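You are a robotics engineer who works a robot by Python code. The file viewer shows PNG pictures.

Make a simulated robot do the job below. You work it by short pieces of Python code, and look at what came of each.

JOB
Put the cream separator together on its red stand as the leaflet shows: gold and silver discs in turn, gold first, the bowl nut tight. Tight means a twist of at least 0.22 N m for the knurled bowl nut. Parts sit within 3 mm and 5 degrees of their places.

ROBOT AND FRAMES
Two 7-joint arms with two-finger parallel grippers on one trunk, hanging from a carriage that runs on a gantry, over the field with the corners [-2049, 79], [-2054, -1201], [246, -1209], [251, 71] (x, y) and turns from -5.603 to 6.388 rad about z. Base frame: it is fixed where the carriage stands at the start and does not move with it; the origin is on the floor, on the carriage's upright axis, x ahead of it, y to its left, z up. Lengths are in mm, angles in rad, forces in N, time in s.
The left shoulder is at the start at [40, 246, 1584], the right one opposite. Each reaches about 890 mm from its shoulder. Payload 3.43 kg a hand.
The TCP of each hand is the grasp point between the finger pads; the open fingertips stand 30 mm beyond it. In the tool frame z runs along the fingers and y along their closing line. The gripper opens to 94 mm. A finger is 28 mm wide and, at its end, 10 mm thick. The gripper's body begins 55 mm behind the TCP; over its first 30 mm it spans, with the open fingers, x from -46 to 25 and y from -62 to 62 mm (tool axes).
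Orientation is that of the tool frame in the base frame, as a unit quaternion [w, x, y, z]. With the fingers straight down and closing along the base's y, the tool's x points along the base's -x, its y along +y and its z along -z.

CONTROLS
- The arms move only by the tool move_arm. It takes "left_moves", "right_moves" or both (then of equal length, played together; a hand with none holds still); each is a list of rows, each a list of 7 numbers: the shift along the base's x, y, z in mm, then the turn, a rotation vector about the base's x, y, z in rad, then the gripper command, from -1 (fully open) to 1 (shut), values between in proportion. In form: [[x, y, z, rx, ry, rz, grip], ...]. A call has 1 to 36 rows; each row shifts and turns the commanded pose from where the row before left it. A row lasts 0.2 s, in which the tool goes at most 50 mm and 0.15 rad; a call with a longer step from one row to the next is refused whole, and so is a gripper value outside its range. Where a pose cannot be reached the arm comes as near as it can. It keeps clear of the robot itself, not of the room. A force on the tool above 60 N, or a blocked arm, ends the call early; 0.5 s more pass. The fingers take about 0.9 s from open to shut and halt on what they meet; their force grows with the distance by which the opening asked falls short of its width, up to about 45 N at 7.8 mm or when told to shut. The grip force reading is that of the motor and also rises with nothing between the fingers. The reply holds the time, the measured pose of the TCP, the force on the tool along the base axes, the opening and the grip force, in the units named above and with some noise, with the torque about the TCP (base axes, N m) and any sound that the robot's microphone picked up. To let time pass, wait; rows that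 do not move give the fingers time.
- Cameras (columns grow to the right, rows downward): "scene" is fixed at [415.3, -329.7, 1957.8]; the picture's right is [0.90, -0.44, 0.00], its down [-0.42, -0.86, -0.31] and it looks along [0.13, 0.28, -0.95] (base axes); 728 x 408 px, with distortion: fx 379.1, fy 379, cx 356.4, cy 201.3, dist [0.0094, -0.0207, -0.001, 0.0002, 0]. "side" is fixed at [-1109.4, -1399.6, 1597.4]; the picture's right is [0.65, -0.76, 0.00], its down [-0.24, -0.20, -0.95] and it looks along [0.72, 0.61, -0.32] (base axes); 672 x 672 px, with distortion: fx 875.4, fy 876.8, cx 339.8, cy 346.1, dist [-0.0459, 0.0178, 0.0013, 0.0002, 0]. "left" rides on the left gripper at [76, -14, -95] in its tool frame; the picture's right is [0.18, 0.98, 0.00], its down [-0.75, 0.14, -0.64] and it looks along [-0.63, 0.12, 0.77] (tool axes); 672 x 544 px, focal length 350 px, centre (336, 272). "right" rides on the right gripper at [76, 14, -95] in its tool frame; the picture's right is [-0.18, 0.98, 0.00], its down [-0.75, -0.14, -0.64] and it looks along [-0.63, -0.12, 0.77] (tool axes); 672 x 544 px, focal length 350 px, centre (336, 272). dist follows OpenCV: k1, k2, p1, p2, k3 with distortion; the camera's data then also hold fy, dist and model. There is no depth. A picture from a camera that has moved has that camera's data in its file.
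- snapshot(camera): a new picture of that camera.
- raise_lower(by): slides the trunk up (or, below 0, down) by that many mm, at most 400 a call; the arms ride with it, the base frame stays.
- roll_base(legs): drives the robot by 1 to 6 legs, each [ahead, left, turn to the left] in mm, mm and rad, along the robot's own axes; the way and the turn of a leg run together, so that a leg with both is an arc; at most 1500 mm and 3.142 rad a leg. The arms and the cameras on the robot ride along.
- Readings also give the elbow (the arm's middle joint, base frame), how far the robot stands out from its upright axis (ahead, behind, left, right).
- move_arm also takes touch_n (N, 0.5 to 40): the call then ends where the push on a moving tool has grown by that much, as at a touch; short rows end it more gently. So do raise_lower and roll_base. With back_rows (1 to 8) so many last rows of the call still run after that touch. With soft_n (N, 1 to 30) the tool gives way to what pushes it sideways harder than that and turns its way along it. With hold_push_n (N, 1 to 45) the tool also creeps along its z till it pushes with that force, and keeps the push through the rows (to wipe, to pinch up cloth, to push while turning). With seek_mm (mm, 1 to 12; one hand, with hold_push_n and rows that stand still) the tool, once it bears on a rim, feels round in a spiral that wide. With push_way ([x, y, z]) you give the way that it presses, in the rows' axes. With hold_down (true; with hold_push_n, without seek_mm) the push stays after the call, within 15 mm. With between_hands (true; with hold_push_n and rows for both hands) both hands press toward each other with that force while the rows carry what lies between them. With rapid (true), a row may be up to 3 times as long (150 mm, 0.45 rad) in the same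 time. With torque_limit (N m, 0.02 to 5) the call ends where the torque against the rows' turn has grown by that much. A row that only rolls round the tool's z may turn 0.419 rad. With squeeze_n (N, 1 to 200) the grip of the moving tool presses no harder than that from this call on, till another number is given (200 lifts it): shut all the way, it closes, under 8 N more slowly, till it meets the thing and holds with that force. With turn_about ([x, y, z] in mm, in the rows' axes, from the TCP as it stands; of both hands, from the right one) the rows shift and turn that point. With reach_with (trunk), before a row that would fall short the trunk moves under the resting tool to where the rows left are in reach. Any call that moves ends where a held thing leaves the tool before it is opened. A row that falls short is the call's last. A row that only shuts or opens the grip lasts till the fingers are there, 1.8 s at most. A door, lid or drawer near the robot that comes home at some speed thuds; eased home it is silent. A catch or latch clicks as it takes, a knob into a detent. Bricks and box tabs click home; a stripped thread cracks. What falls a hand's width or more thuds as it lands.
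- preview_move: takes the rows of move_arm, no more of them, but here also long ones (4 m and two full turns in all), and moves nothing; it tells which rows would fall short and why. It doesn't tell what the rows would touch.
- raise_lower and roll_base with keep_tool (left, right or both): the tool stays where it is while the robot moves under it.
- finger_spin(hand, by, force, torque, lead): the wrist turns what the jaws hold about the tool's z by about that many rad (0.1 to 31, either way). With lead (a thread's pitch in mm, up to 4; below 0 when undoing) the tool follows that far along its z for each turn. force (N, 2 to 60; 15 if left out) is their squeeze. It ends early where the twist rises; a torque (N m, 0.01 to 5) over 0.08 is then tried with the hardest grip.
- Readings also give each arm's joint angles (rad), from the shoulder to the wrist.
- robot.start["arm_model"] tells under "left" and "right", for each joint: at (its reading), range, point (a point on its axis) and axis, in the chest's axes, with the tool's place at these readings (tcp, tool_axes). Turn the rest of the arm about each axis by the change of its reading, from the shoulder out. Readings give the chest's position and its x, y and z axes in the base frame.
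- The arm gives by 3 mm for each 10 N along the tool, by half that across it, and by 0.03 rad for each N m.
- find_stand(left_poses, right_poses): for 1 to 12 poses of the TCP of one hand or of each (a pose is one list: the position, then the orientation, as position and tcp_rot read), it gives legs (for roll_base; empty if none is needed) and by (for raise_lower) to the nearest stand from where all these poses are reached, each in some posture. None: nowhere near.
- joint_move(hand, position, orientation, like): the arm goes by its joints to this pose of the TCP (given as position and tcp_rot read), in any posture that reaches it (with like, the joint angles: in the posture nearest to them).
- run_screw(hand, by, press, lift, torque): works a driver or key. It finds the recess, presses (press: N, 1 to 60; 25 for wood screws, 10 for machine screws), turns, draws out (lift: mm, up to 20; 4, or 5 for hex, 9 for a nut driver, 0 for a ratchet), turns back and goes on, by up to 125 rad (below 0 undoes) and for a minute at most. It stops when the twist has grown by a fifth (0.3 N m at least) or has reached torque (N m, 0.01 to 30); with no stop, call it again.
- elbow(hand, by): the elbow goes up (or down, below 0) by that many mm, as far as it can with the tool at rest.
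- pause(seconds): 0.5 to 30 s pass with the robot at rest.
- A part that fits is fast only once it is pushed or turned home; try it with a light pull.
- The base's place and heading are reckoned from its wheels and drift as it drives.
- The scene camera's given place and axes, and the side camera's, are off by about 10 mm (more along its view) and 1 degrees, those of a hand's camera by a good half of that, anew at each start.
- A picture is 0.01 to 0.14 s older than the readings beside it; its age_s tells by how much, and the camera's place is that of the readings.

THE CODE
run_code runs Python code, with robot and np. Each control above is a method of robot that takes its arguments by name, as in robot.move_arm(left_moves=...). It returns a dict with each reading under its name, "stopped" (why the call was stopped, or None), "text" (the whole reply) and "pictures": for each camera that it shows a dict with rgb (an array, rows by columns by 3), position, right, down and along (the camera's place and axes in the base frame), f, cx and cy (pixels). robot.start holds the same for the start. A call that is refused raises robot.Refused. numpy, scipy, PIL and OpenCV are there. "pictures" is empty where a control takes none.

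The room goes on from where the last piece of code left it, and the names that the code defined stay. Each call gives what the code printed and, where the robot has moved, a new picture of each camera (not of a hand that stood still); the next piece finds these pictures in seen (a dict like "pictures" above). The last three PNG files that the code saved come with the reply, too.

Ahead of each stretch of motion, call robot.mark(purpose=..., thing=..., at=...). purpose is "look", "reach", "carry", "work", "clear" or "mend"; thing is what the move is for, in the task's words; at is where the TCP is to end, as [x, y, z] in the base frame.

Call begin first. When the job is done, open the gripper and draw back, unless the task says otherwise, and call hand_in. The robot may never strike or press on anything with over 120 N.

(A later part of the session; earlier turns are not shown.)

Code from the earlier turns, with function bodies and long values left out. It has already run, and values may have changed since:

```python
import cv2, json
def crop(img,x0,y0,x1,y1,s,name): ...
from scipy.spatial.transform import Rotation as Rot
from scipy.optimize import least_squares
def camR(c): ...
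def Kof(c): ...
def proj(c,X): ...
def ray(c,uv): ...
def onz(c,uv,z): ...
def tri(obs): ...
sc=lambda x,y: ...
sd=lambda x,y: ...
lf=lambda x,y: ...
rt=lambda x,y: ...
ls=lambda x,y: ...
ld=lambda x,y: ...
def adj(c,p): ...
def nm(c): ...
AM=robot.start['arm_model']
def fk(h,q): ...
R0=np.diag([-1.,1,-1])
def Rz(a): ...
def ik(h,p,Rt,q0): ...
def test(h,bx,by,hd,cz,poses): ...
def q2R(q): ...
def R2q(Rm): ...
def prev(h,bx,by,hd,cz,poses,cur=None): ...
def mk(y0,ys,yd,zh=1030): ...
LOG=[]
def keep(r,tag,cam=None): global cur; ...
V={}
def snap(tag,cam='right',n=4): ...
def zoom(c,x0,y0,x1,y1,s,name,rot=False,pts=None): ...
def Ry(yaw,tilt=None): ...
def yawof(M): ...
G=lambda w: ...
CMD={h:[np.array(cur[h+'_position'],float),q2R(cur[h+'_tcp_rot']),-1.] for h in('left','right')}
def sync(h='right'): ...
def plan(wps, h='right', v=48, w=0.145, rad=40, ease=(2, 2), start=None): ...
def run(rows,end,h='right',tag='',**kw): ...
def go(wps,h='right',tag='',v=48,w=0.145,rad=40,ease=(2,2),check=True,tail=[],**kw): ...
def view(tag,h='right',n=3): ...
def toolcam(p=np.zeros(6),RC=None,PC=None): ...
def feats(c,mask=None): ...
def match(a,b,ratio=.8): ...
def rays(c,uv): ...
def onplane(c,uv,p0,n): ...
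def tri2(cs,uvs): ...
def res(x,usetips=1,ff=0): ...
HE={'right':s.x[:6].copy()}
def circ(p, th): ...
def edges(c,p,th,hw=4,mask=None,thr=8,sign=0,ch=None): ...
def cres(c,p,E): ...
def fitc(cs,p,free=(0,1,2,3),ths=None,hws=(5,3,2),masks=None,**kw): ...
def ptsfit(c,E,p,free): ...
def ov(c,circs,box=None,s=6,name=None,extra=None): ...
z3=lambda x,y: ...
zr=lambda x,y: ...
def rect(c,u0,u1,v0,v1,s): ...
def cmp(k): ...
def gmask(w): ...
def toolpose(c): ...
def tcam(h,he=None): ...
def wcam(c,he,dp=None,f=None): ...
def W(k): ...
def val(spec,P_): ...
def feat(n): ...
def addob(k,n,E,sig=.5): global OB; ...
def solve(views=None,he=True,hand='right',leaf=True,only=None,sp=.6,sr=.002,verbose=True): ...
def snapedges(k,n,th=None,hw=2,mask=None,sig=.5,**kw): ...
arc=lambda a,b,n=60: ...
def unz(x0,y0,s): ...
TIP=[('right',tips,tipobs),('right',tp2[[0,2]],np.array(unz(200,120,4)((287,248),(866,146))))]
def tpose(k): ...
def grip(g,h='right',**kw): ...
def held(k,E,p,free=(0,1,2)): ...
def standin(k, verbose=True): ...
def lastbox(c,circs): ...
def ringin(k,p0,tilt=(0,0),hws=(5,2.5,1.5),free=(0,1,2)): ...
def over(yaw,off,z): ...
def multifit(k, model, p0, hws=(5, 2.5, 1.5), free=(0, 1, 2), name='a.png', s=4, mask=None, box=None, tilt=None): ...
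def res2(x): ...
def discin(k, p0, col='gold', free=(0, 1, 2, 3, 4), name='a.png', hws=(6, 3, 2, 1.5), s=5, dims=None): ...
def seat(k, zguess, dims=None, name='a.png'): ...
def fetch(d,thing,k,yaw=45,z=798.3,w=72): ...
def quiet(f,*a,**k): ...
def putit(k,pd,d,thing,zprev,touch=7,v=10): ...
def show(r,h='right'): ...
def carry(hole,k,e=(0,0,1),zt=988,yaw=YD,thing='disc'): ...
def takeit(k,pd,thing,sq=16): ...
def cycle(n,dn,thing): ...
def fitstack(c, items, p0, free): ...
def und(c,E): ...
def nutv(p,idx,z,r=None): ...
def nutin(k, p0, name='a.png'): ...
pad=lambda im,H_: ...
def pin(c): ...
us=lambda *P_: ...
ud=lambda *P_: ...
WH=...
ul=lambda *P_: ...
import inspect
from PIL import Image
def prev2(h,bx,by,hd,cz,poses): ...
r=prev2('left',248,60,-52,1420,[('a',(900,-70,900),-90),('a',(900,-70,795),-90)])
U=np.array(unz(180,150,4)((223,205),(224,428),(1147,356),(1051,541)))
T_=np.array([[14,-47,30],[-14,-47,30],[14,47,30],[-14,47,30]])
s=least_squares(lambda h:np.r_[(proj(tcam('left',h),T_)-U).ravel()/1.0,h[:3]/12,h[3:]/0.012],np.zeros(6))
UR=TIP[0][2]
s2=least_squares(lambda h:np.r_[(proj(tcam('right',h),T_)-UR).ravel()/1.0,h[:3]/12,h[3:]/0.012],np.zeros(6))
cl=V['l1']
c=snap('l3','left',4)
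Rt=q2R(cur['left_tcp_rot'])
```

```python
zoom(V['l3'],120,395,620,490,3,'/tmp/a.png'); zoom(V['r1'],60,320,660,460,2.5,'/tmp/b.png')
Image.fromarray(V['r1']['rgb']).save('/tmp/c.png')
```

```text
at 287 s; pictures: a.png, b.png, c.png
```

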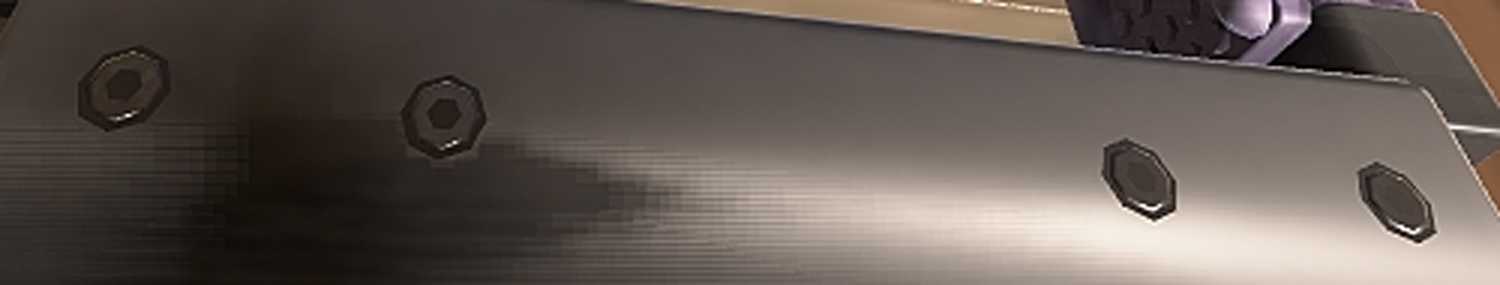

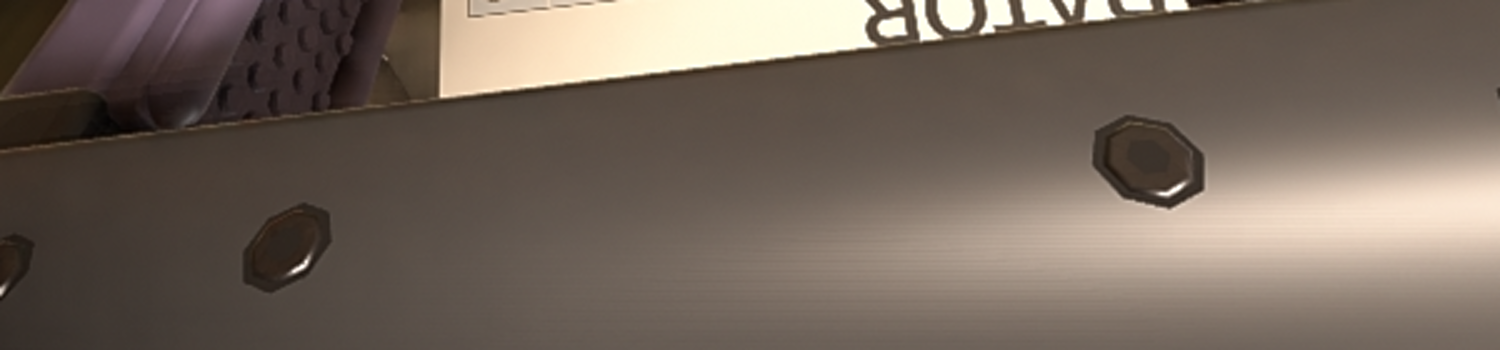

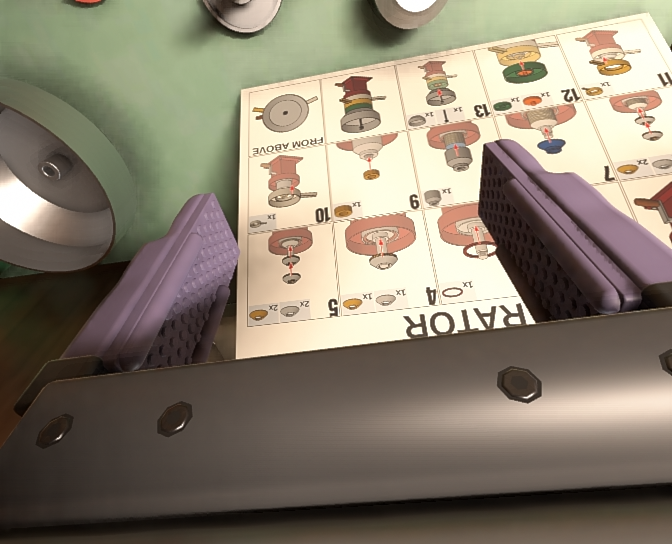

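```python
SL=np.array(unz(120,395,3)((124,87),(444,117),(1139,180),(1397,202)))
SR=np.array([(54.6,431.0)]+unz(60,320,2.5)((287,248),(1148,161.5)))
def f(x):
    hl=x[:6]; hr=x[6:12]; xs,zs,y1,y2,tw,tz,ty=x[12:]
    S=np.array([[xs,-y2,zs],[xs,-y1,zs],[xs,y1,zs],[xs,y2,zs]]); T=np.array([[tw,-ty,tz],[-tw,-ty,tz],[tw,ty,tz],[-tw,ty,tz]])
    return np.r_[(proj(tcam('left',hl),S)-SL).ravel()/.5,(proj(tcam('right',hr),S[:3])-SR).ravel()/.5,(proj(tcam('left',hl),T)-U).ravel()/1.,(proj(tcam('right',hr),T)-UR).ravel()/1.,
        hl[:3]/12,hl[3:]/.012,(hr[:3]-HE['right'][:3])/.5,(hr[3:]-HE['right'][3:])/.002,(tw-14)/1,(tz-30)/2,(ty-47)/.5,(xs-25)/3]
s=least_squares(f,np.r_[9.7,-7,5.5,0,0,0,HE['right'],25,-60,25,47,14,30,47]); sd=np.sqrt(np.diag(np.linalg.inv(s.jac.T@s.jac)))
print(s.x[:3],np.degrees(s.x[3:6]),sd[:3],np.degrees(sd[3:6])); print(s.x[6:9],np.degrees(s.x[9:12]),s.x[12:]); print(s.fun[:30].round(1))
HE['left']=s.x[:6].copy(); TIPF=s.x[16:].copy(); SCR=s.x[12:16].copy()
```

```text
[ 8.987 -6.595  4.045] [0.317 0.117 0.221] [0.616 0.555 0.542] [0.109 0.229 0.202]
[-13.005  -6.513   9.735] [0.059 0.186 0.297] [ 23.942 -62.601  21.403  39.053  13.513  30.124  47.338]
[-0.   0.5 -0.1 -0.3  0.1 -0.5 -0.1  0.3 -0.1  0.1  0.   0.1 -0.1 -0.1  0.3  0.1 -0.  -0.8  0.1 -0.2 -0.1  0.9  0.2  0.2  0.5  0.4 -0.2 -0.1  0.4 -0.1]
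at 287 s; pictures: none, as the robot has not moved
```

```python
last=None
for tag,k,v,r in LOG:
    if k!='right' or 'right_elbow' not in r: continue
    if last is not None and abs(r['time']-last)<3.5: continue
    last=r['time']; A=np.array(r['chest axes']); cp=np.array(r['chest position'])
    print('%6.1f'%r['time'],'tcp',(A@(np.array(r['right_position'])-cp)).round(),'yaw %4.0f'%yawof(A@q2R(r['right_tcp_rot'])),'el',(A@(np.array(r['right_elbow'])-cp)).round(),np.round(r['right_joint angles'],2),cp[2])
print(robot.start['left_joint angles'],robot.start['right_joint angles'])
```

```text
[0.351, -0.005, -0.03, 1.417, 0.028, -1.766, 0.002] [0.374, -0.007, 0.047, 1.306, -0.215, -1.681, 0.173]
at 287 s; pictures: none, as the robot has not moved
```

```python
print(len(LOG),[ (t,k) for t,k,v,r in LOG[:6]])
for k,c in V.items():
    if 'q' in c and c.get('hand')=='right' and (k.startswith('r') or k[-1] in 'fo'):
        q=np.array(c['q']); p,M,pts=fk('right',q)
        print(k,'tcp',p.round(),'yaw %4.0f'%yawof(M),'el',pts[3].round(),q.round(2))
```

```text
0 []
r2 tcp [ 554. -244. -486.] yaw   -0 el [ 193. -246. -304.] [ 0.38 -0.01  0.06  1.3  -0.26 -1.68  0.21]
r3 tcp [ 489. -299. -521.] yaw  -31 el [ 129. -258. -328.] [ 0.17  0.02  0.12  1.48 -0.04 -1.65  0.47]
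r4 tcp [ 475. -324. -656.] yaw  -28 el [ 147. -272. -322.] [ 0.23  0.06  0.15  1.01 -0.06 -1.25  0.39]
r5 tcp [ 411. -446. -471.] yaw  -51 el [  95. -276. -334.] [ 0.08  0.04  0.49  1.71  0.01 -1.8   0.39]
r6 tcp [ 354. -545. -491.] yaw -118 el [  86. -311. -331.] [ 0.06  0.14  0.62  1.6   0.44 -1.75  1.  ]
r7 tcp [ 353. -546. -510.] yaw -118 el [  89. -306. -331.] [ 0.07  0.12  0.64  1.55  0.43 -1.7   0.98]
r8 tcp [ 353. -546. -510.] yaw -141 el [  92. -313. -330.] [ 0.08  0.15  0.59  1.53  0.62 -1.71  1.24]
r9 tcp [ 354. -547. -533.] yaw  -94 el [  94. -298. -332.] [ 0.09  0.09  0.7   1.5   0.26 -1.63  0.68]
r10 tcp [ 434. -458. -665.] yaw -127 el [ 173. -304. -308.] [ 0.32  0.15  0.18  0.8   0.44 -1.21  1.58]
r11 tcp [ 427. -462. -685.] yaw -127 el [ 180. -305. -304.] [ 0.34  0.16  0.22  0.7   0.39 -1.13  1.59]
r12 tcp [ 426. -464. -685.] yaw -127 el [ 180. -306. -304.] [ 0.34  0.16  0.22  0.7   0.39 -1.13  1.59]
r13 tcp [ 354. -549. -550.] yaw -102 el [ 100. -298. -331.] [ 0.11  0.09  0.7   1.44  0.34 -1.58  0.73]
r14 tcp [ 354. -546. -556.] yaw -101 el [ 100. -296. -331.] [ 0.11  0.09  0.7   1.42  0.34 -1.56  0.73]
r15 tcp [ 354. -546. -556.] yaw -101 el [ 100. -296. -331.] [ 0.11  0.09  0.7   1.42  0.34 -1.57  0.73]
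r16 tcp [ 339. -267. -637.] yaw  -46 el [  -4. -233. -337.] [-0.22 -0.04  0.07  1.57  0.13 -1.35  0.6 ]
r17 tcp [ 341. -268. -676.] yaw  -46 el [  13. -231. -339.] [-0.17 -0.05  0.1   1.42  0.11 -1.24  0.6 ]
r18 tcp [ 341. -268. -676.] yaw  -46 el [  13. -231. -339.] [-0.17 -0.05  0.1   1.42  0.11 -1.24  0.6 ]
r19 tcp [ 355. -547. -483.] yaw  -51 el [ 101. -293. -331.] [ 0.12  0.07  0.83  1.63 -0.22 -1.77  0.28]
r20 tcp [ 357. -546. -554.] yaw  -51 el [  93. -301. -331.] [ 0.09  0.1   0.78  1.43 -0.2  -1.57  0.3 ]
r21 tcp [ 357. -546. -554.] yaw  -51 el [  93. -301. -331.] [ 0.09  0.1   0.78  1.43 -0.2  -1.57  0.3 ]
r22 tcp [ 264. -187. -674.] yaw  -46 el [ -49. -277. -327.] [-0.36  0.12 -0.25  1.58 -0.06 -1.21  1.14]
D2o tcp [ 355. -545. -556.] yaw  -51 el [  92. -302. -332.] [ 0.09  0.1   0.8   1.43 -0.3  -1.57  0.38]
D3f tcp [ 263. -266. -674.] yaw  -46 el [ -61. -259. -325.] [-0.39  0.04  0.05  1.6  -0.14 -1.21  0.91]
D3o tcp [ 356. -545. -552.] yaw  -51 el [  94. -301. -331.] [ 0.1   0.1   0.8   1.44 -0.25 -1.58  0.34]
D4f tcp [ 343. -111. -678.] yaw  -46 el [  45. -254. -340.] [-0.07  0.06 -0.44  1.33 -0.08 -1.24  1.32]
D4o tcp [ 355. -544. -550.] yaw  -51 el [  92. -298. -332.] [ 0.09  0.09  0.79  1.46 -0.22 -1.58  0.32]
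D5f tcp [ 344. -190. -679.] yaw  -46 el [  21. -257. -339.] [-0.15  0.05 -0.18  1.39 -0.08 -1.23  1.07]
D5o tcp [ 358. -547. -546.] yaw  -51 el [  96. -300. -331.] [ 0.1   0.09  0.79  1.45 -0.18 -1.59  0.27]
D6f tcp [ 267.  -31. -678.] yaw  -47 el [  27. -258. -340.] [-0.1   0.1  -0.75  1.38  0.   -1.24  1.57]
D6o tcp [ 355. -545. -542.] yaw  -51 el [  93. -298. -332.] [ 0.09  0.09  0.8   1.48 -0.2  -1.6   0.3 ]
D7f tcp [ 265. -110. -678.] yaw  -46 el [ -12. -285. -334.] [-0.23  0.16 -0.53  1.5  -0.06 -1.22  1.42]
D7o tcp [ 356. -545. -538.] yaw  -51 el [  95. -298. -332.] [ 0.1   0.09  0.81  1.48 -0.26 -1.61  0.34]
D8f tcp [ 346.   45. -676.] yaw  -46 el [ 110. -178. -326.] [ 0.14 -0.14 -0.74  1.    0.01 -1.2   1.55]
D8o tcp [ 356. -545. -534.] yaw  -51 el [  95. -298. -332.] [ 0.1   0.09  0.8   1.49 -0.21 -1.63  0.3 ]
D9f tcp [ 346.  -33. -679.] yaw  -46 el [  76. -222. -337.] [ 0.03 -0.02 -0.61  1.19 -0.01 -1.23  1.43]
D9o tcp [ 357. -546. -530.] yaw  -51 el [  96. -298. -332.] [ 0.1   0.09  0.8   1.5  -0.21 -1.64  0.3 ]
D10f tcp [ 269.   45. -679.] yaw  -46 el [  65. -213. -338.] [ 0.02 -0.02 -0.9   1.2   0.   -1.22  1.71]
D10o tcp [ 356. -546. -527.] yaw  -51 el [  95. -298. -332.] [ 0.1   0.09  0.8   1.51 -0.2  -1.65  0.29]
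Bf tcp [ 256. -339. -679.] yaw  -58 el [ -43. -215. -328.] [-0.34 -0.13  0.37  1.56 -0.02 -1.2   0.64]
Bo tcp [ 352. -540. -521.] yaw  -51 el [  86. -547. -153.] [ 0.11  1.13 -0.42  1.4  -1.21 -0.38  2.34]
Hf tcp [ 502. -170. -670.] yaw  -46 el [ 286. -260. -235.] [ 0.78  0.13 -1.22  0.45 -0.88 -0.46  2.38]
Ho tcp [ 355. -545. -538.] yaw  -51 el [ 123. -558. -107.] [ 0.56  1.25 -1.16  1.38 -0.97 -0.16  2.48]
Nf tcp [ 447.  -81. -670.] yaw  -46 el [ 256. -259. -263.] [ 0.65  0.12 -1.19  0.75 -0.89 -0.69  2.56]
at 287 s; pictures: none, as the robot has not moved
```

```python
def prev3(poses,bx=248,by=65,hd=-52,h='left'):
    p=np.array(cur[h+'_position']);Rc=q2R(cur[h+'_tcp_rot']);rows=[]
    Rb=Rz(np.radians(hd)); Rn=np.array(cur['chest axes']).T
    for pp,yaw,cz in poses:
        pl=Rn@Rb.T@(np.array(pp,float)-[bx,by,cz])+np.array(cur['chest position']); Rt=Rn@Rb.T@(Ry(yaw) if np.isscalar(yaw) else yaw)
        rows.append(list(pl-p)+list(Rot.from_matrix(Rt@Rc.T).as_rotvec())+[-1]); p,Rc=pl,Rt
    return robot.preview_move(**{h+'_moves':rows})['text']
for cz in (1450,1420):
  print('white',cz,prev3([((922,-18,990),45,1532),((922,-18,795),45,cz),((922,-18,920),45,1530),((850,-30,1025),-33,1530),((759,-42,1025),-111,1530),((759,-42,938),-111,1530),((759,-42,1020),-111,1530)]))
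print('yellow',prev3([((940,46,990),-40,1530),((940,46,795),-40,1430),((940,46,920),-40,1530),((800,0,1025),-50,1530),((627,-52,1025),-60,1530),((627,-52,975),-60,1530),((627,-52,1030),-60,1530)]))
print('green',prev3([((987,293,990),0,1530),((987,293,793),0,1400),((987,293,920),0,1530),((800,100,1040),-30,1530),((691,-15,1040),-60,1530),((691,-15,1005),-60,1530)]))
for cz in (1260,1230,1200):
  print('float',cz,prev3([((900,200,1000),0,1530),((1107,283,860),0,cz),((1107,283,798),0,cz)]))
print('tank',prev3([((755,230,990),0,1530),((755,230,792),0,1530),((755,230,1080),0,1600),((691,-15,1080),-50,1600),((691,-15,1040),-50,1600),((691,-15,1160),-50,1628)]))
for y in (-50,20,-120):
  print('plug',y,prev3([((543,-79,1100),y,1625),((543,-79,890),y,1625),((543,-79,1250),y,1625),((691,-15,1250),y,1625),((691,-15,1150),y,1625)]))
```

```text
white 1450 every row is in reach
white 1420 every row is in reach
yellow every row is in reach
green left hand would fall short: row 4, 5 (row 4: the arm would meet the robot's body; short by 17.0 mm and 0.035 rad; another posture of the arm reaches the last pose; with reach_with the robot looks for a place from which the rows are in reach)
float 1260 every row is in reach
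float 1230 every row is in reach
float 1200 every row is in reach
tank left hand would fall short: row 1, 2, 6 (row 1: the arm would meet the robot's body; short by 42.0 mm and 0.087 rad; another posture of the arm reaches the last pose; with reach_with the robot looks for a place from which the rows are in reach)
plug -50 left hand would fall short: row 3, 4, 5 (row 3: joint 6 at its end (1 is at the shoulder); short by 26.0 mm and 0.0 rad; another posture of the arm reaches the last pose; with reach_with the robot looks for a place from which the rows are in reach)
plug 20 left hand would fall short: row 3, 4 (row 3: joint 6 at its end (1 is at the shoulder); short by 28.0 mm and 0.0 rad; another posture of the arm reaches the last pose; with reach_with the robot looks for a place from which the rows are in reach)
plug -120 left hand would fall short: row 1, 2, 3, 4 (row 1: the arm would meet the robot's body; short by 218.0 mm and 0.942 rad; another posture of the arm reaches the last pose; with reach_with the robot looks for a place from which the rows are in reach)
at 287 s; pictures: scene, side
```

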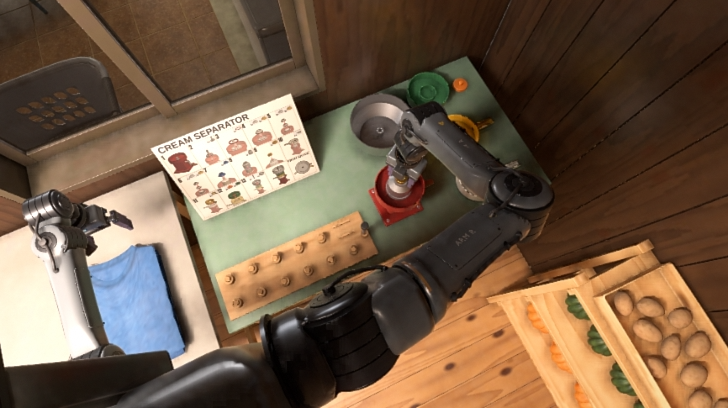

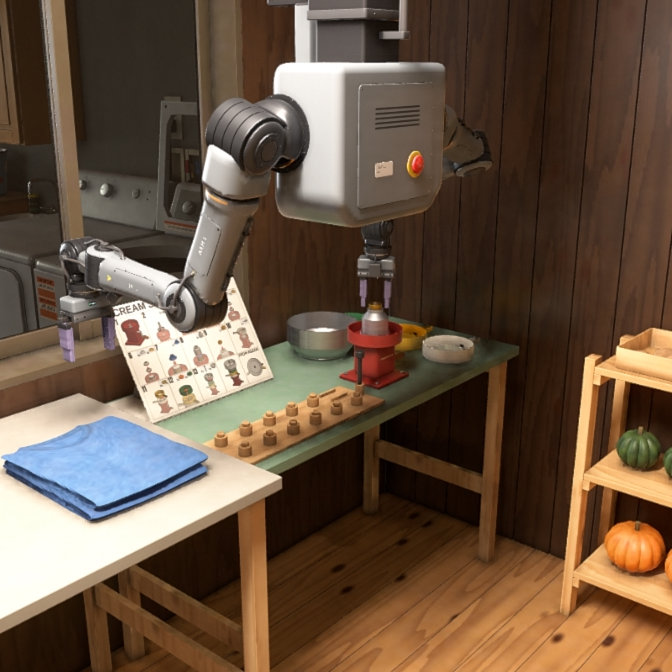

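```python
robot.mark(purpose='clear',thing='bowl nut',at=[691,-14,1051])
r=keep(robot.raise_lower(by=65),'up'); show(r,'right'); show(r,'left')
if not r['stopped']:
    robot.mark(purpose='reach',thing='white spout',at=[766,-216,1078])
    x,y,hd=r['robot x, y, heading']; h2=np.radians(-52); d=Rz(h2).T@np.array([247-x,63-y,0])
    r=keep(robot.roll_base(legs=[[0,0,float(h2-hd)],[float(d[0]),float(d[1]),0]]),'drive'); show(r,'left'); show(r,'right'); print(r['robot x, y, heading'],r['left_elbow'],r['right_elbow'])
sync('left'); sync('right')
c=view('L1','left'); Image.fromarray(c['rgb']).save('/tmp/a.png')
```

```text
t 288.5 stop None | p [691.1, -15.2, 1049.2] yaw -148.8 z [-0.016, 0.006, -1.0] F [0.4, 0.3, 0.4] T [0.0, -0.01, -0.04] w 52.6 gf 0.1 chest z 1536.5
t 288.5 stop None | p [-91.6, 162.3, 1077.6] yaw 91.0 z [0.001, 0.001, -1.0] F [-0.4, -0.2, 0.1] T [0.01, -0.02, 0.02] w 93.8 gf 0.1 chest z 1536.5
t 297.1 stop None | p [756.2, -195.1, 1078.4] yaw -48.5 z [0.0, 0.0, -1.0] F [-0.3, -0.2, -0.3] T [0.03, 0.0, 0.01] w 93.8 gf 0.1 chest z 1535.6
t 297.1 stop None | p [46.2, -568.9, 1048.8] yaw 71.8 z [0.014, 0.005, -1.0] F [0.8, -0.8, 0.6] T [0.02, 0.02, -0.01] w 52.6 gf 0.0 chest z 1535.6
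[220.8, 53.7, -0.845] [522.2, 79.8, 1229.0] [-140.0, -391.9, 1442.2]
at 297 s; pictures: scene, right, left, side, a.png
```

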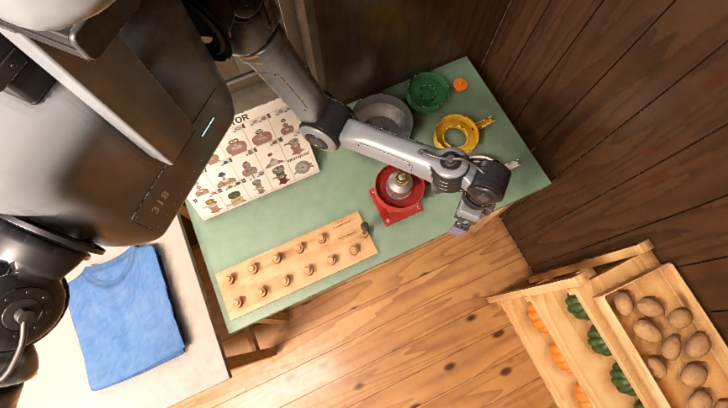

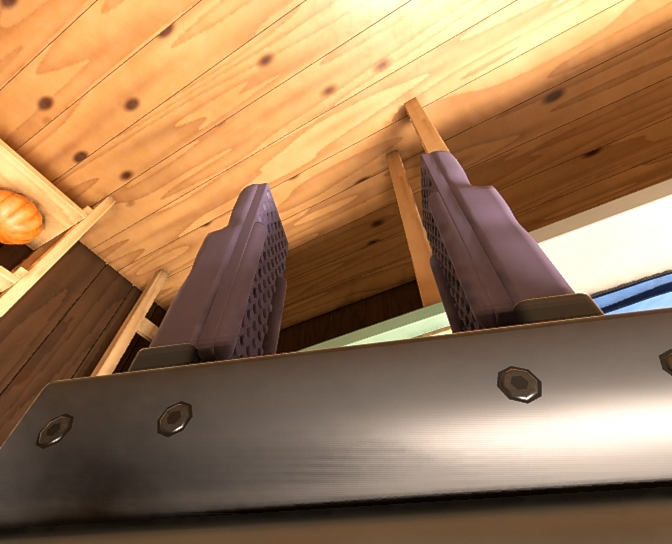

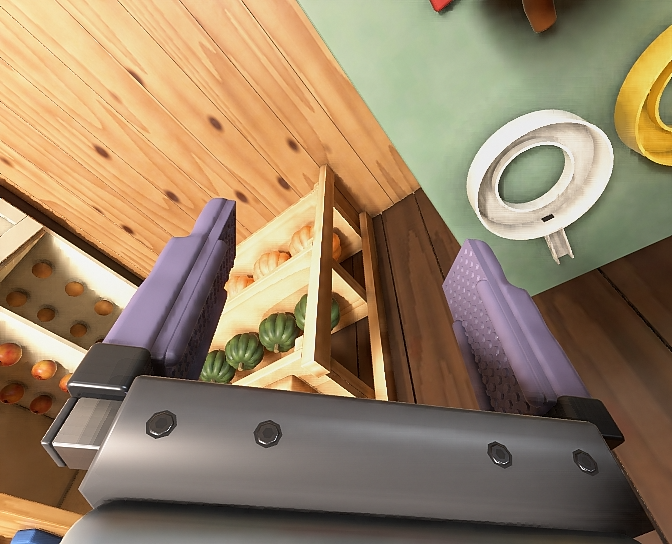

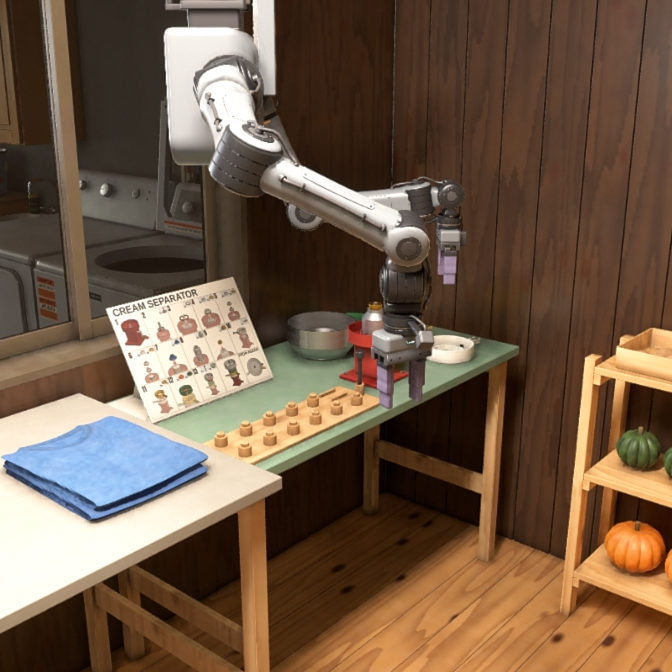

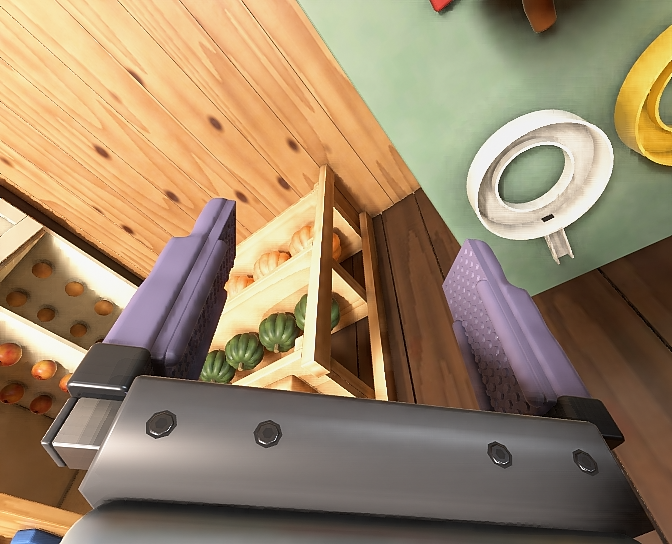

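```python
c=W('L1')
pw=lambda P:[(P['x'],P['y'],P['z2'],P['r']),(P['x'],P['y'],P['z0'],P['r']),(P['x'],P['y'],P['zc'],P['rc'])]
ov(c,pw(WH),box=[450,90,640,280],s=6,name='/tmp/a.png')
zoom(c,450,90,640,280,6,'/tmp/b.png')
s3=snap('s3','scene',8); d4=snap('d4','side',8)
zoom(s3,340,50,560,230,6,'/tmp/c.png')
```

```text
at 297 s; pictures: a.png, b.png, c.png
```

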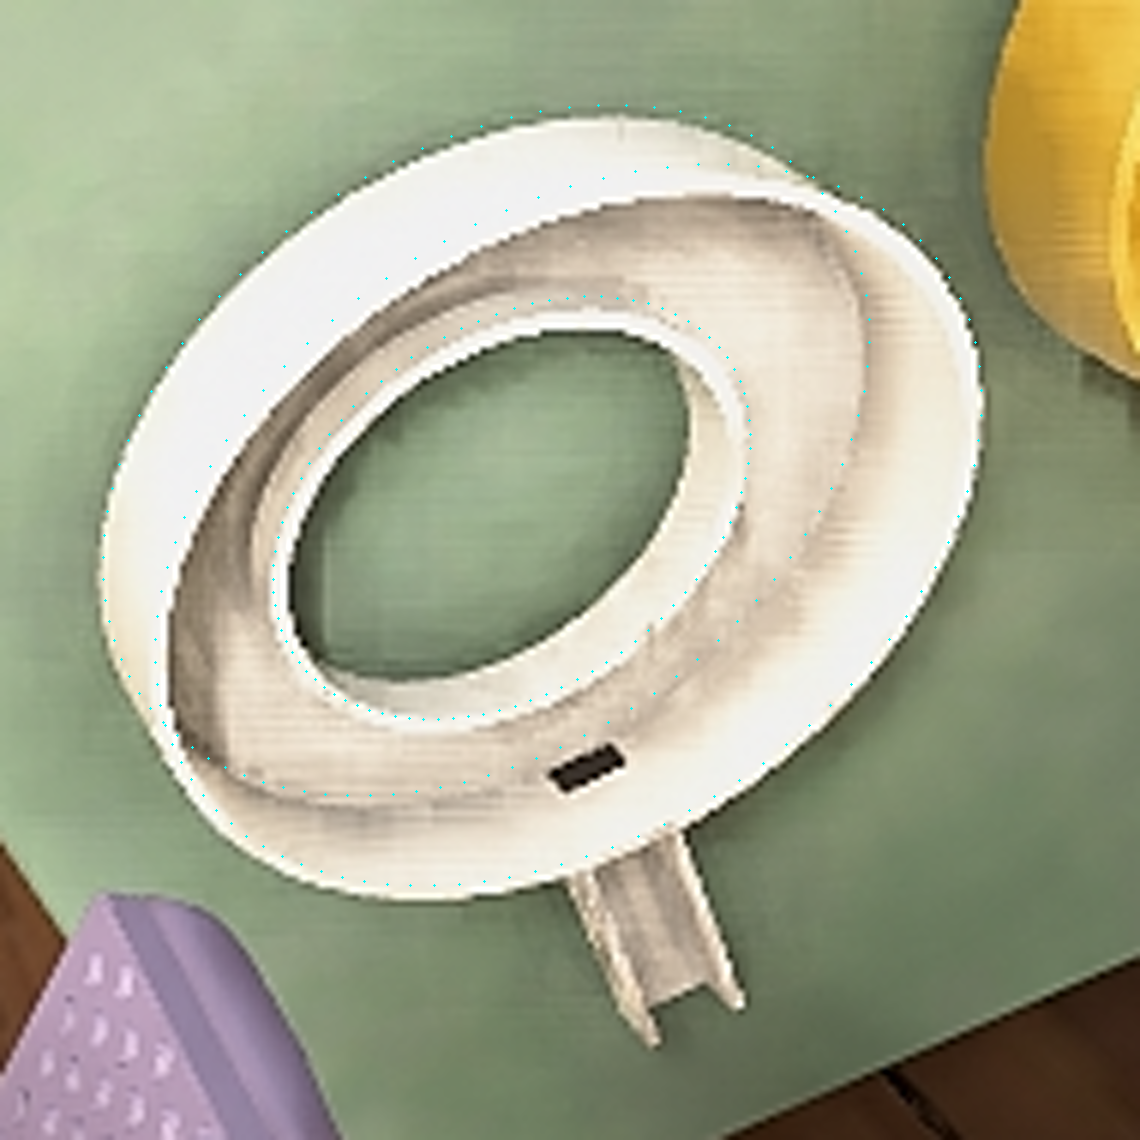

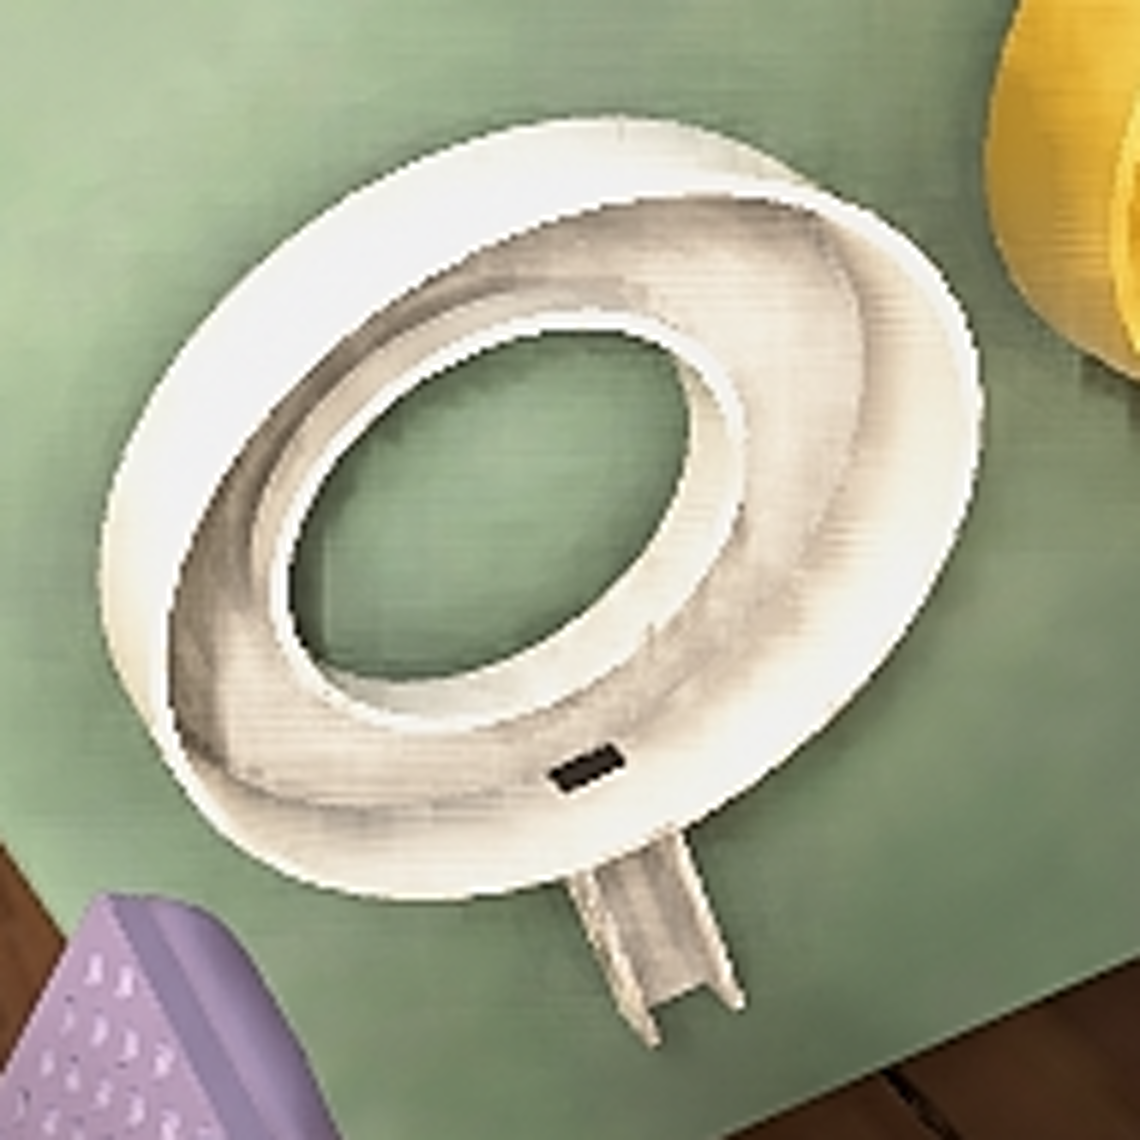

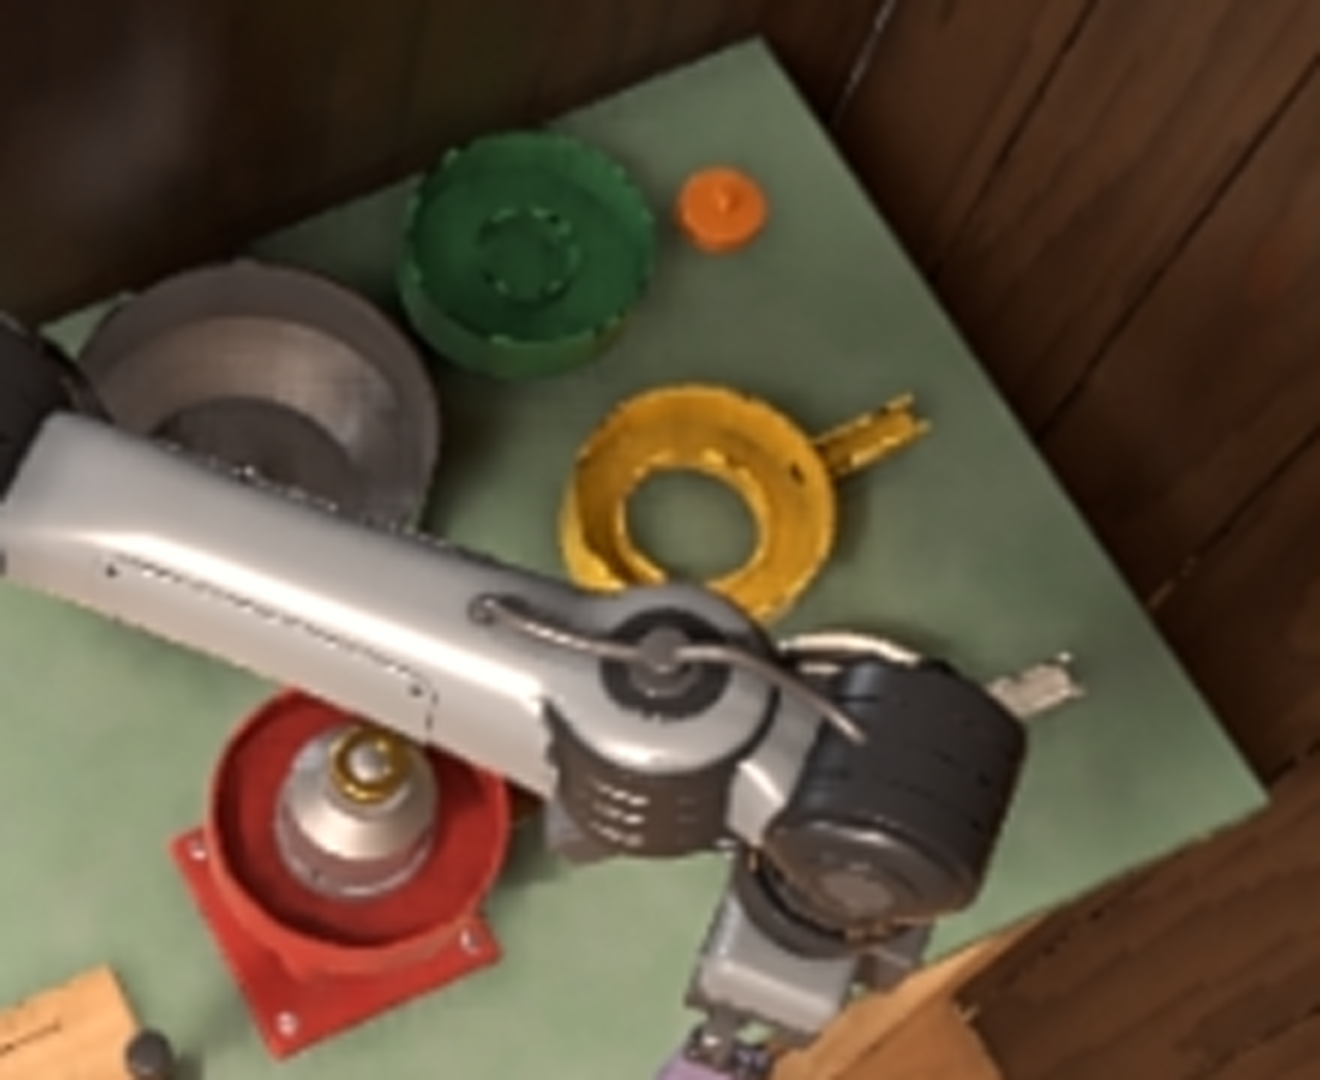

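```python
zoom(V['r1'],240,70,340,170,9,'/tmp/a.png',rot=True)
# views in which the crank region is visible
P=np.array([810,-15,820.]); good=[]
for k,c in V.items():
    if c.get('hand')=='right':
        w=W(k); u=proj(w,P)[0]; d=(P-w['position'])@w['along']
        if d>0 and 30<u[0]<640 and 20<u[1]<300: good.append((k,u.round()))
print(good)
zoom(V['L1'],400,0,672,120,4,'/tmp/b.png')
zoom(d4,270,280,530,400,5,'/tmp/c.png')
```

```text
[('r5', array([186., 279.])), ('r6', array([430., 228.])), ('r7', array([435., 239.])), ('r8', array([488., 199.])), ('r9', array([377., 279.])), ('r13', array([400., 287.])), ('r14', array([402., 297.])), ('r15', array([403., 297.])), ('r19', array([274., 231.])), ('r20', array([259., 287.])), ('r21', array([259., 287.])), ('D2h', array([276., 232.])), ('D2d', array([262., 289.])), ('D2o', array([262., 289.])), ('D3h', array([275., 234.])), ('D3d', array([259., 287.])), ('D3o', array([259., 287.])), ('D4h', array([272., 232.])), ('D4d', array([261., 286.])), ('D4o', array([261., 285.])), ('D5h', array([274., 233.])), ('D5d', array([260., 279.])), ('D5o', array([260., 278.])), ('D6h', array([274., 234.])), ('D6d', array([264., 276.])), ('D6o', array([264., 277.])), ('D7h', array([274., 232.])), ('D7d', array([264., 274.])), ('D7o', array([264., 274.])), ('D8h', array([273., 233.])), ('D8d', array([262., 268.])), ('D8o', array([266., 271.])), ('D9h', array([275., 233.])), ('D9d', array([266., 265.])), ('D9o', array([266., 265.])), ('D10h', array([274., 233.])), ('D10d', array([265., 263.])), ('D10o', array([265., 263.])), ('Bh', array([275., 239.])), ('Bd', array([268., 267.])), ('Bo', array([268., 267.])), ('Hh', array([276., 233.])), ('Hd', array([264., 274.])), ('Ho', array([264., 274.])), ('N2', array([297., 239.])), ('N3', array([295.,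 246.]))]
at 297 s; pictures: a.png, b.png, c.png
```

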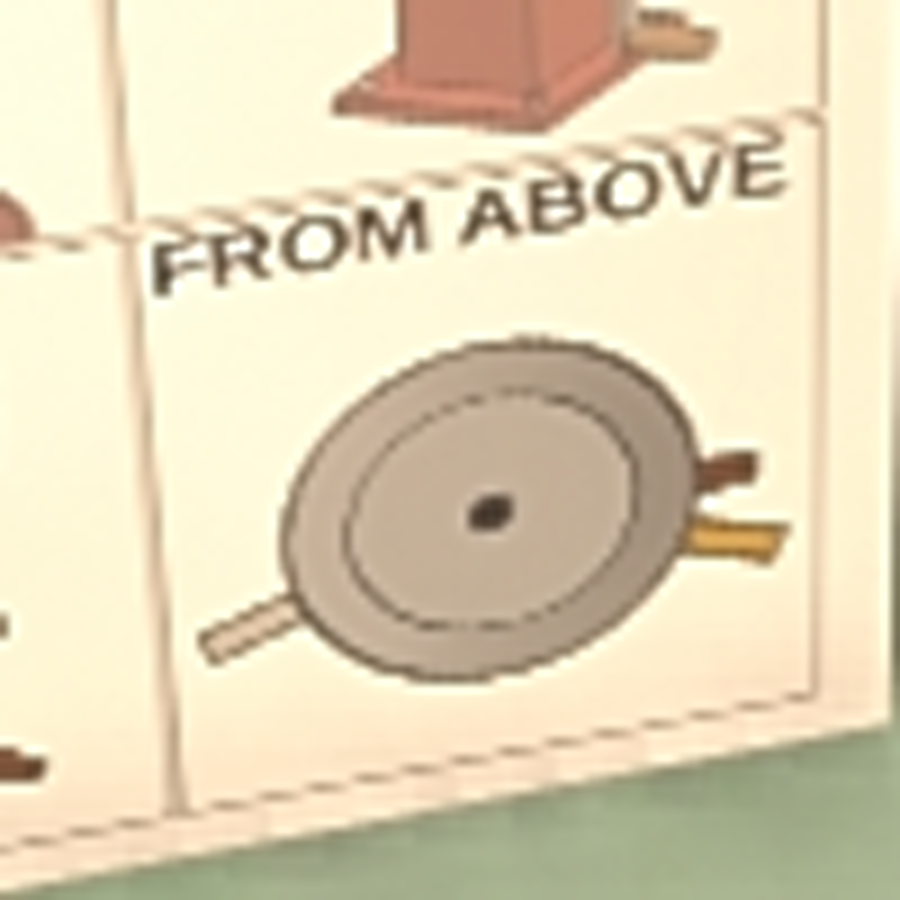

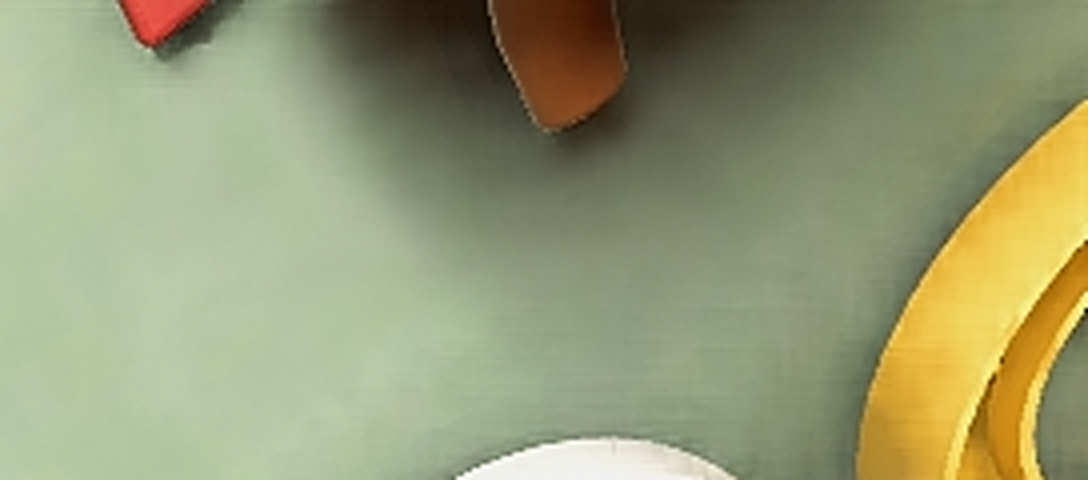

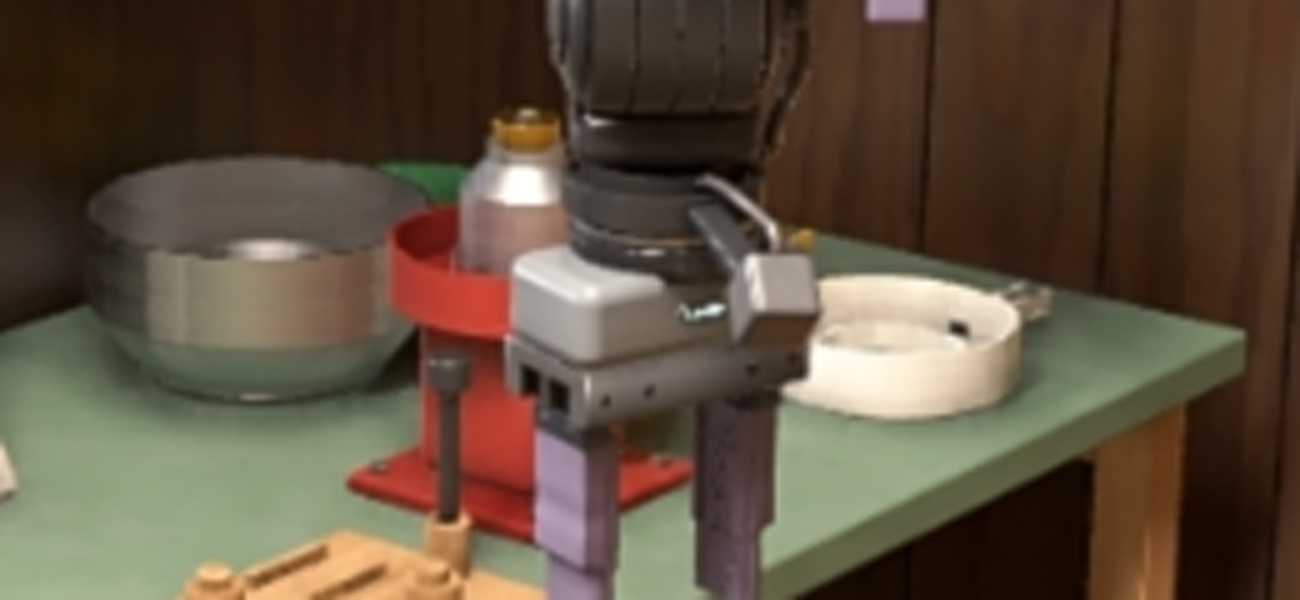

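```python
def lmask(w):
    m=np.ones((544,672),np.uint8)*255; t=tcam('left')
    for sg in(-1,1):
        for (z0,z1,th_) in[(31.5,5,11.5),(9,-25,20),(-25,-50,24)]:
            Q=np.array([[x,sg*(w/2+y),z] for x in(-15.5,15.5) for y in(-2,th_) for z in(z0,z1)])
            cv2.fillConvexPoly(m,cv2.convexHull(proj(t,Q).astype(np.int32)),0)
    cv2.fillPoly(m,[np.array([(70,500),(128,370),(600,414),(660,535),(660,544),(60,544)])],0); return m
def trunk(z,h='left',**kw):
    dz=float(z-cur['chest position'][2]); z0=cur['chest position'][2]
    r=keep(robot.raise_lower(by=dz,**kw),'trunk'); show(r,h)
    for hh in CMD: CMD[hh][0]=CMD[hh][0]+[0,0,dz]
    if r['stopped']: sync(h)
    return r
u2=lambda a:np.array([np.cos(np.radians(a)),np.sin(np.radians(a)),0])
CW=np.array([976,-70.,0]); P=CW+73.5*u2(135)
print(prev3([((P[0],P[1],850),45,1410),((P[0],P[1],792),45,1410)],220.8,53.7,-48.4))
print('bolts',feat('bolt1'),feat('bolt2'),feat('srimo'))
robot.mark(purpose='reach',thing='white spout',at=[P[0],P[1],794])
trunk(1410)
go([(P+[-20,-20,900],Ry(35),G(26)),(P+[0,0,845],Ry(45),G(22))],'left',rad=60)
c=view('L2','left'); print(cur['left_elbow'],cur['left_joint angles'])
```

```text
every row is in reach
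bolts [634.908 -70.656 763.468] [635.544  40.779 763.468] [691.168 -14.958 892.311  75.082]
t 299.1 stop None | p [755.6, -194.4, 952.2] yaw -48.5 z [0.0, 0.0, -1.0] F [0.5, 0.0, -0.2] T [-0.01, -0.04, -0.01] w 93.8 gf 0.1 chest z 1410.4
t 302.4 stop None | p [923.2, -15.8, 842.9] yaw 45.2 z [-0.004, 0.0, -1.0] F [0.0, -0.1, 0.1] T [0.0, 0.0, 0.01] w 22.3 gf 0.0 chest z 1410.3
[602.3, 92.2, 1134.9] [0.522, 0.141, 0.442, 0.848, 0.49, -1.356, 0.703]
at 302 s; pictures: scene, right, left, side
```

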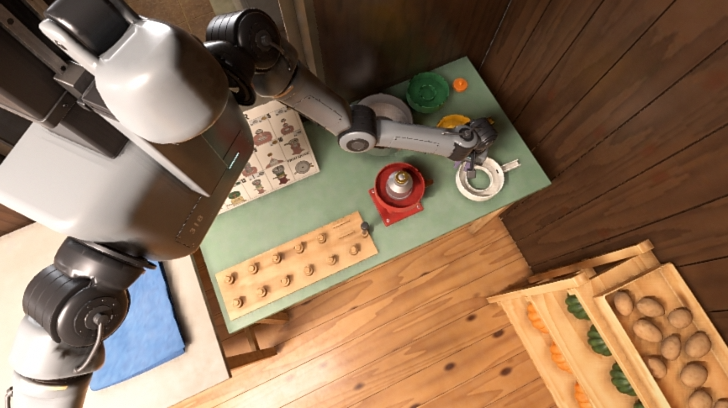

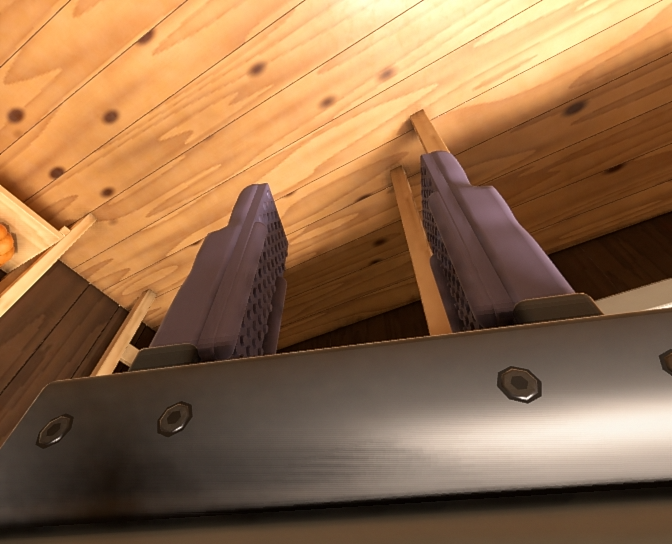

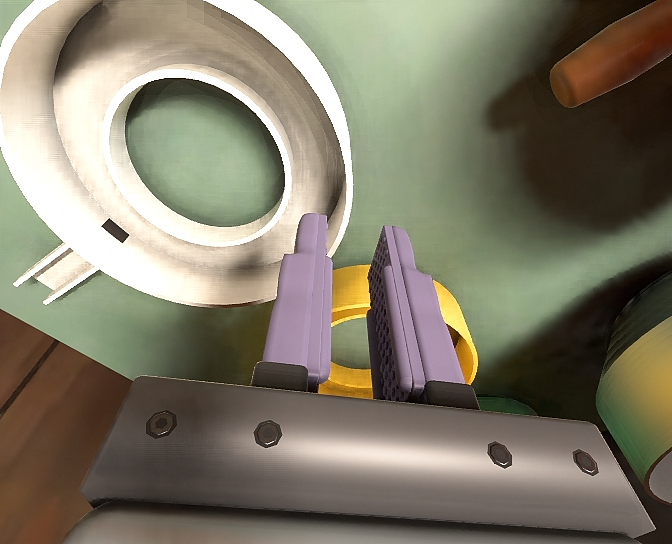

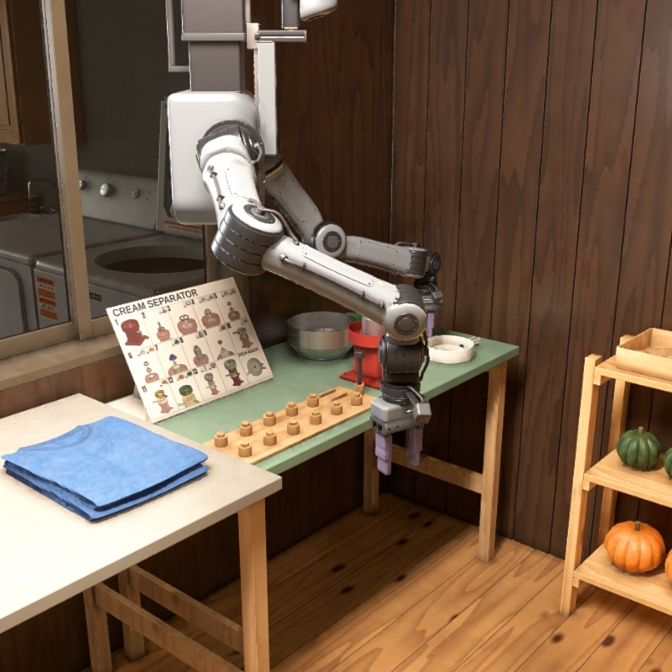

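```python
c=W('L2'); x,y=976,-70
ov(c,[(x,y,790,75),(x,y,790,72),(x,y,770,45),(x,y,770,42),(x,y,755,72),(x,y,753,42)],box=[0,0,370,320],s=4,name='/tmp/a.png')
zoom(c,0,200,150,320,8,'/tmp/b.png')
```

```text
at 302 s; pictures: a.png, b.png
```

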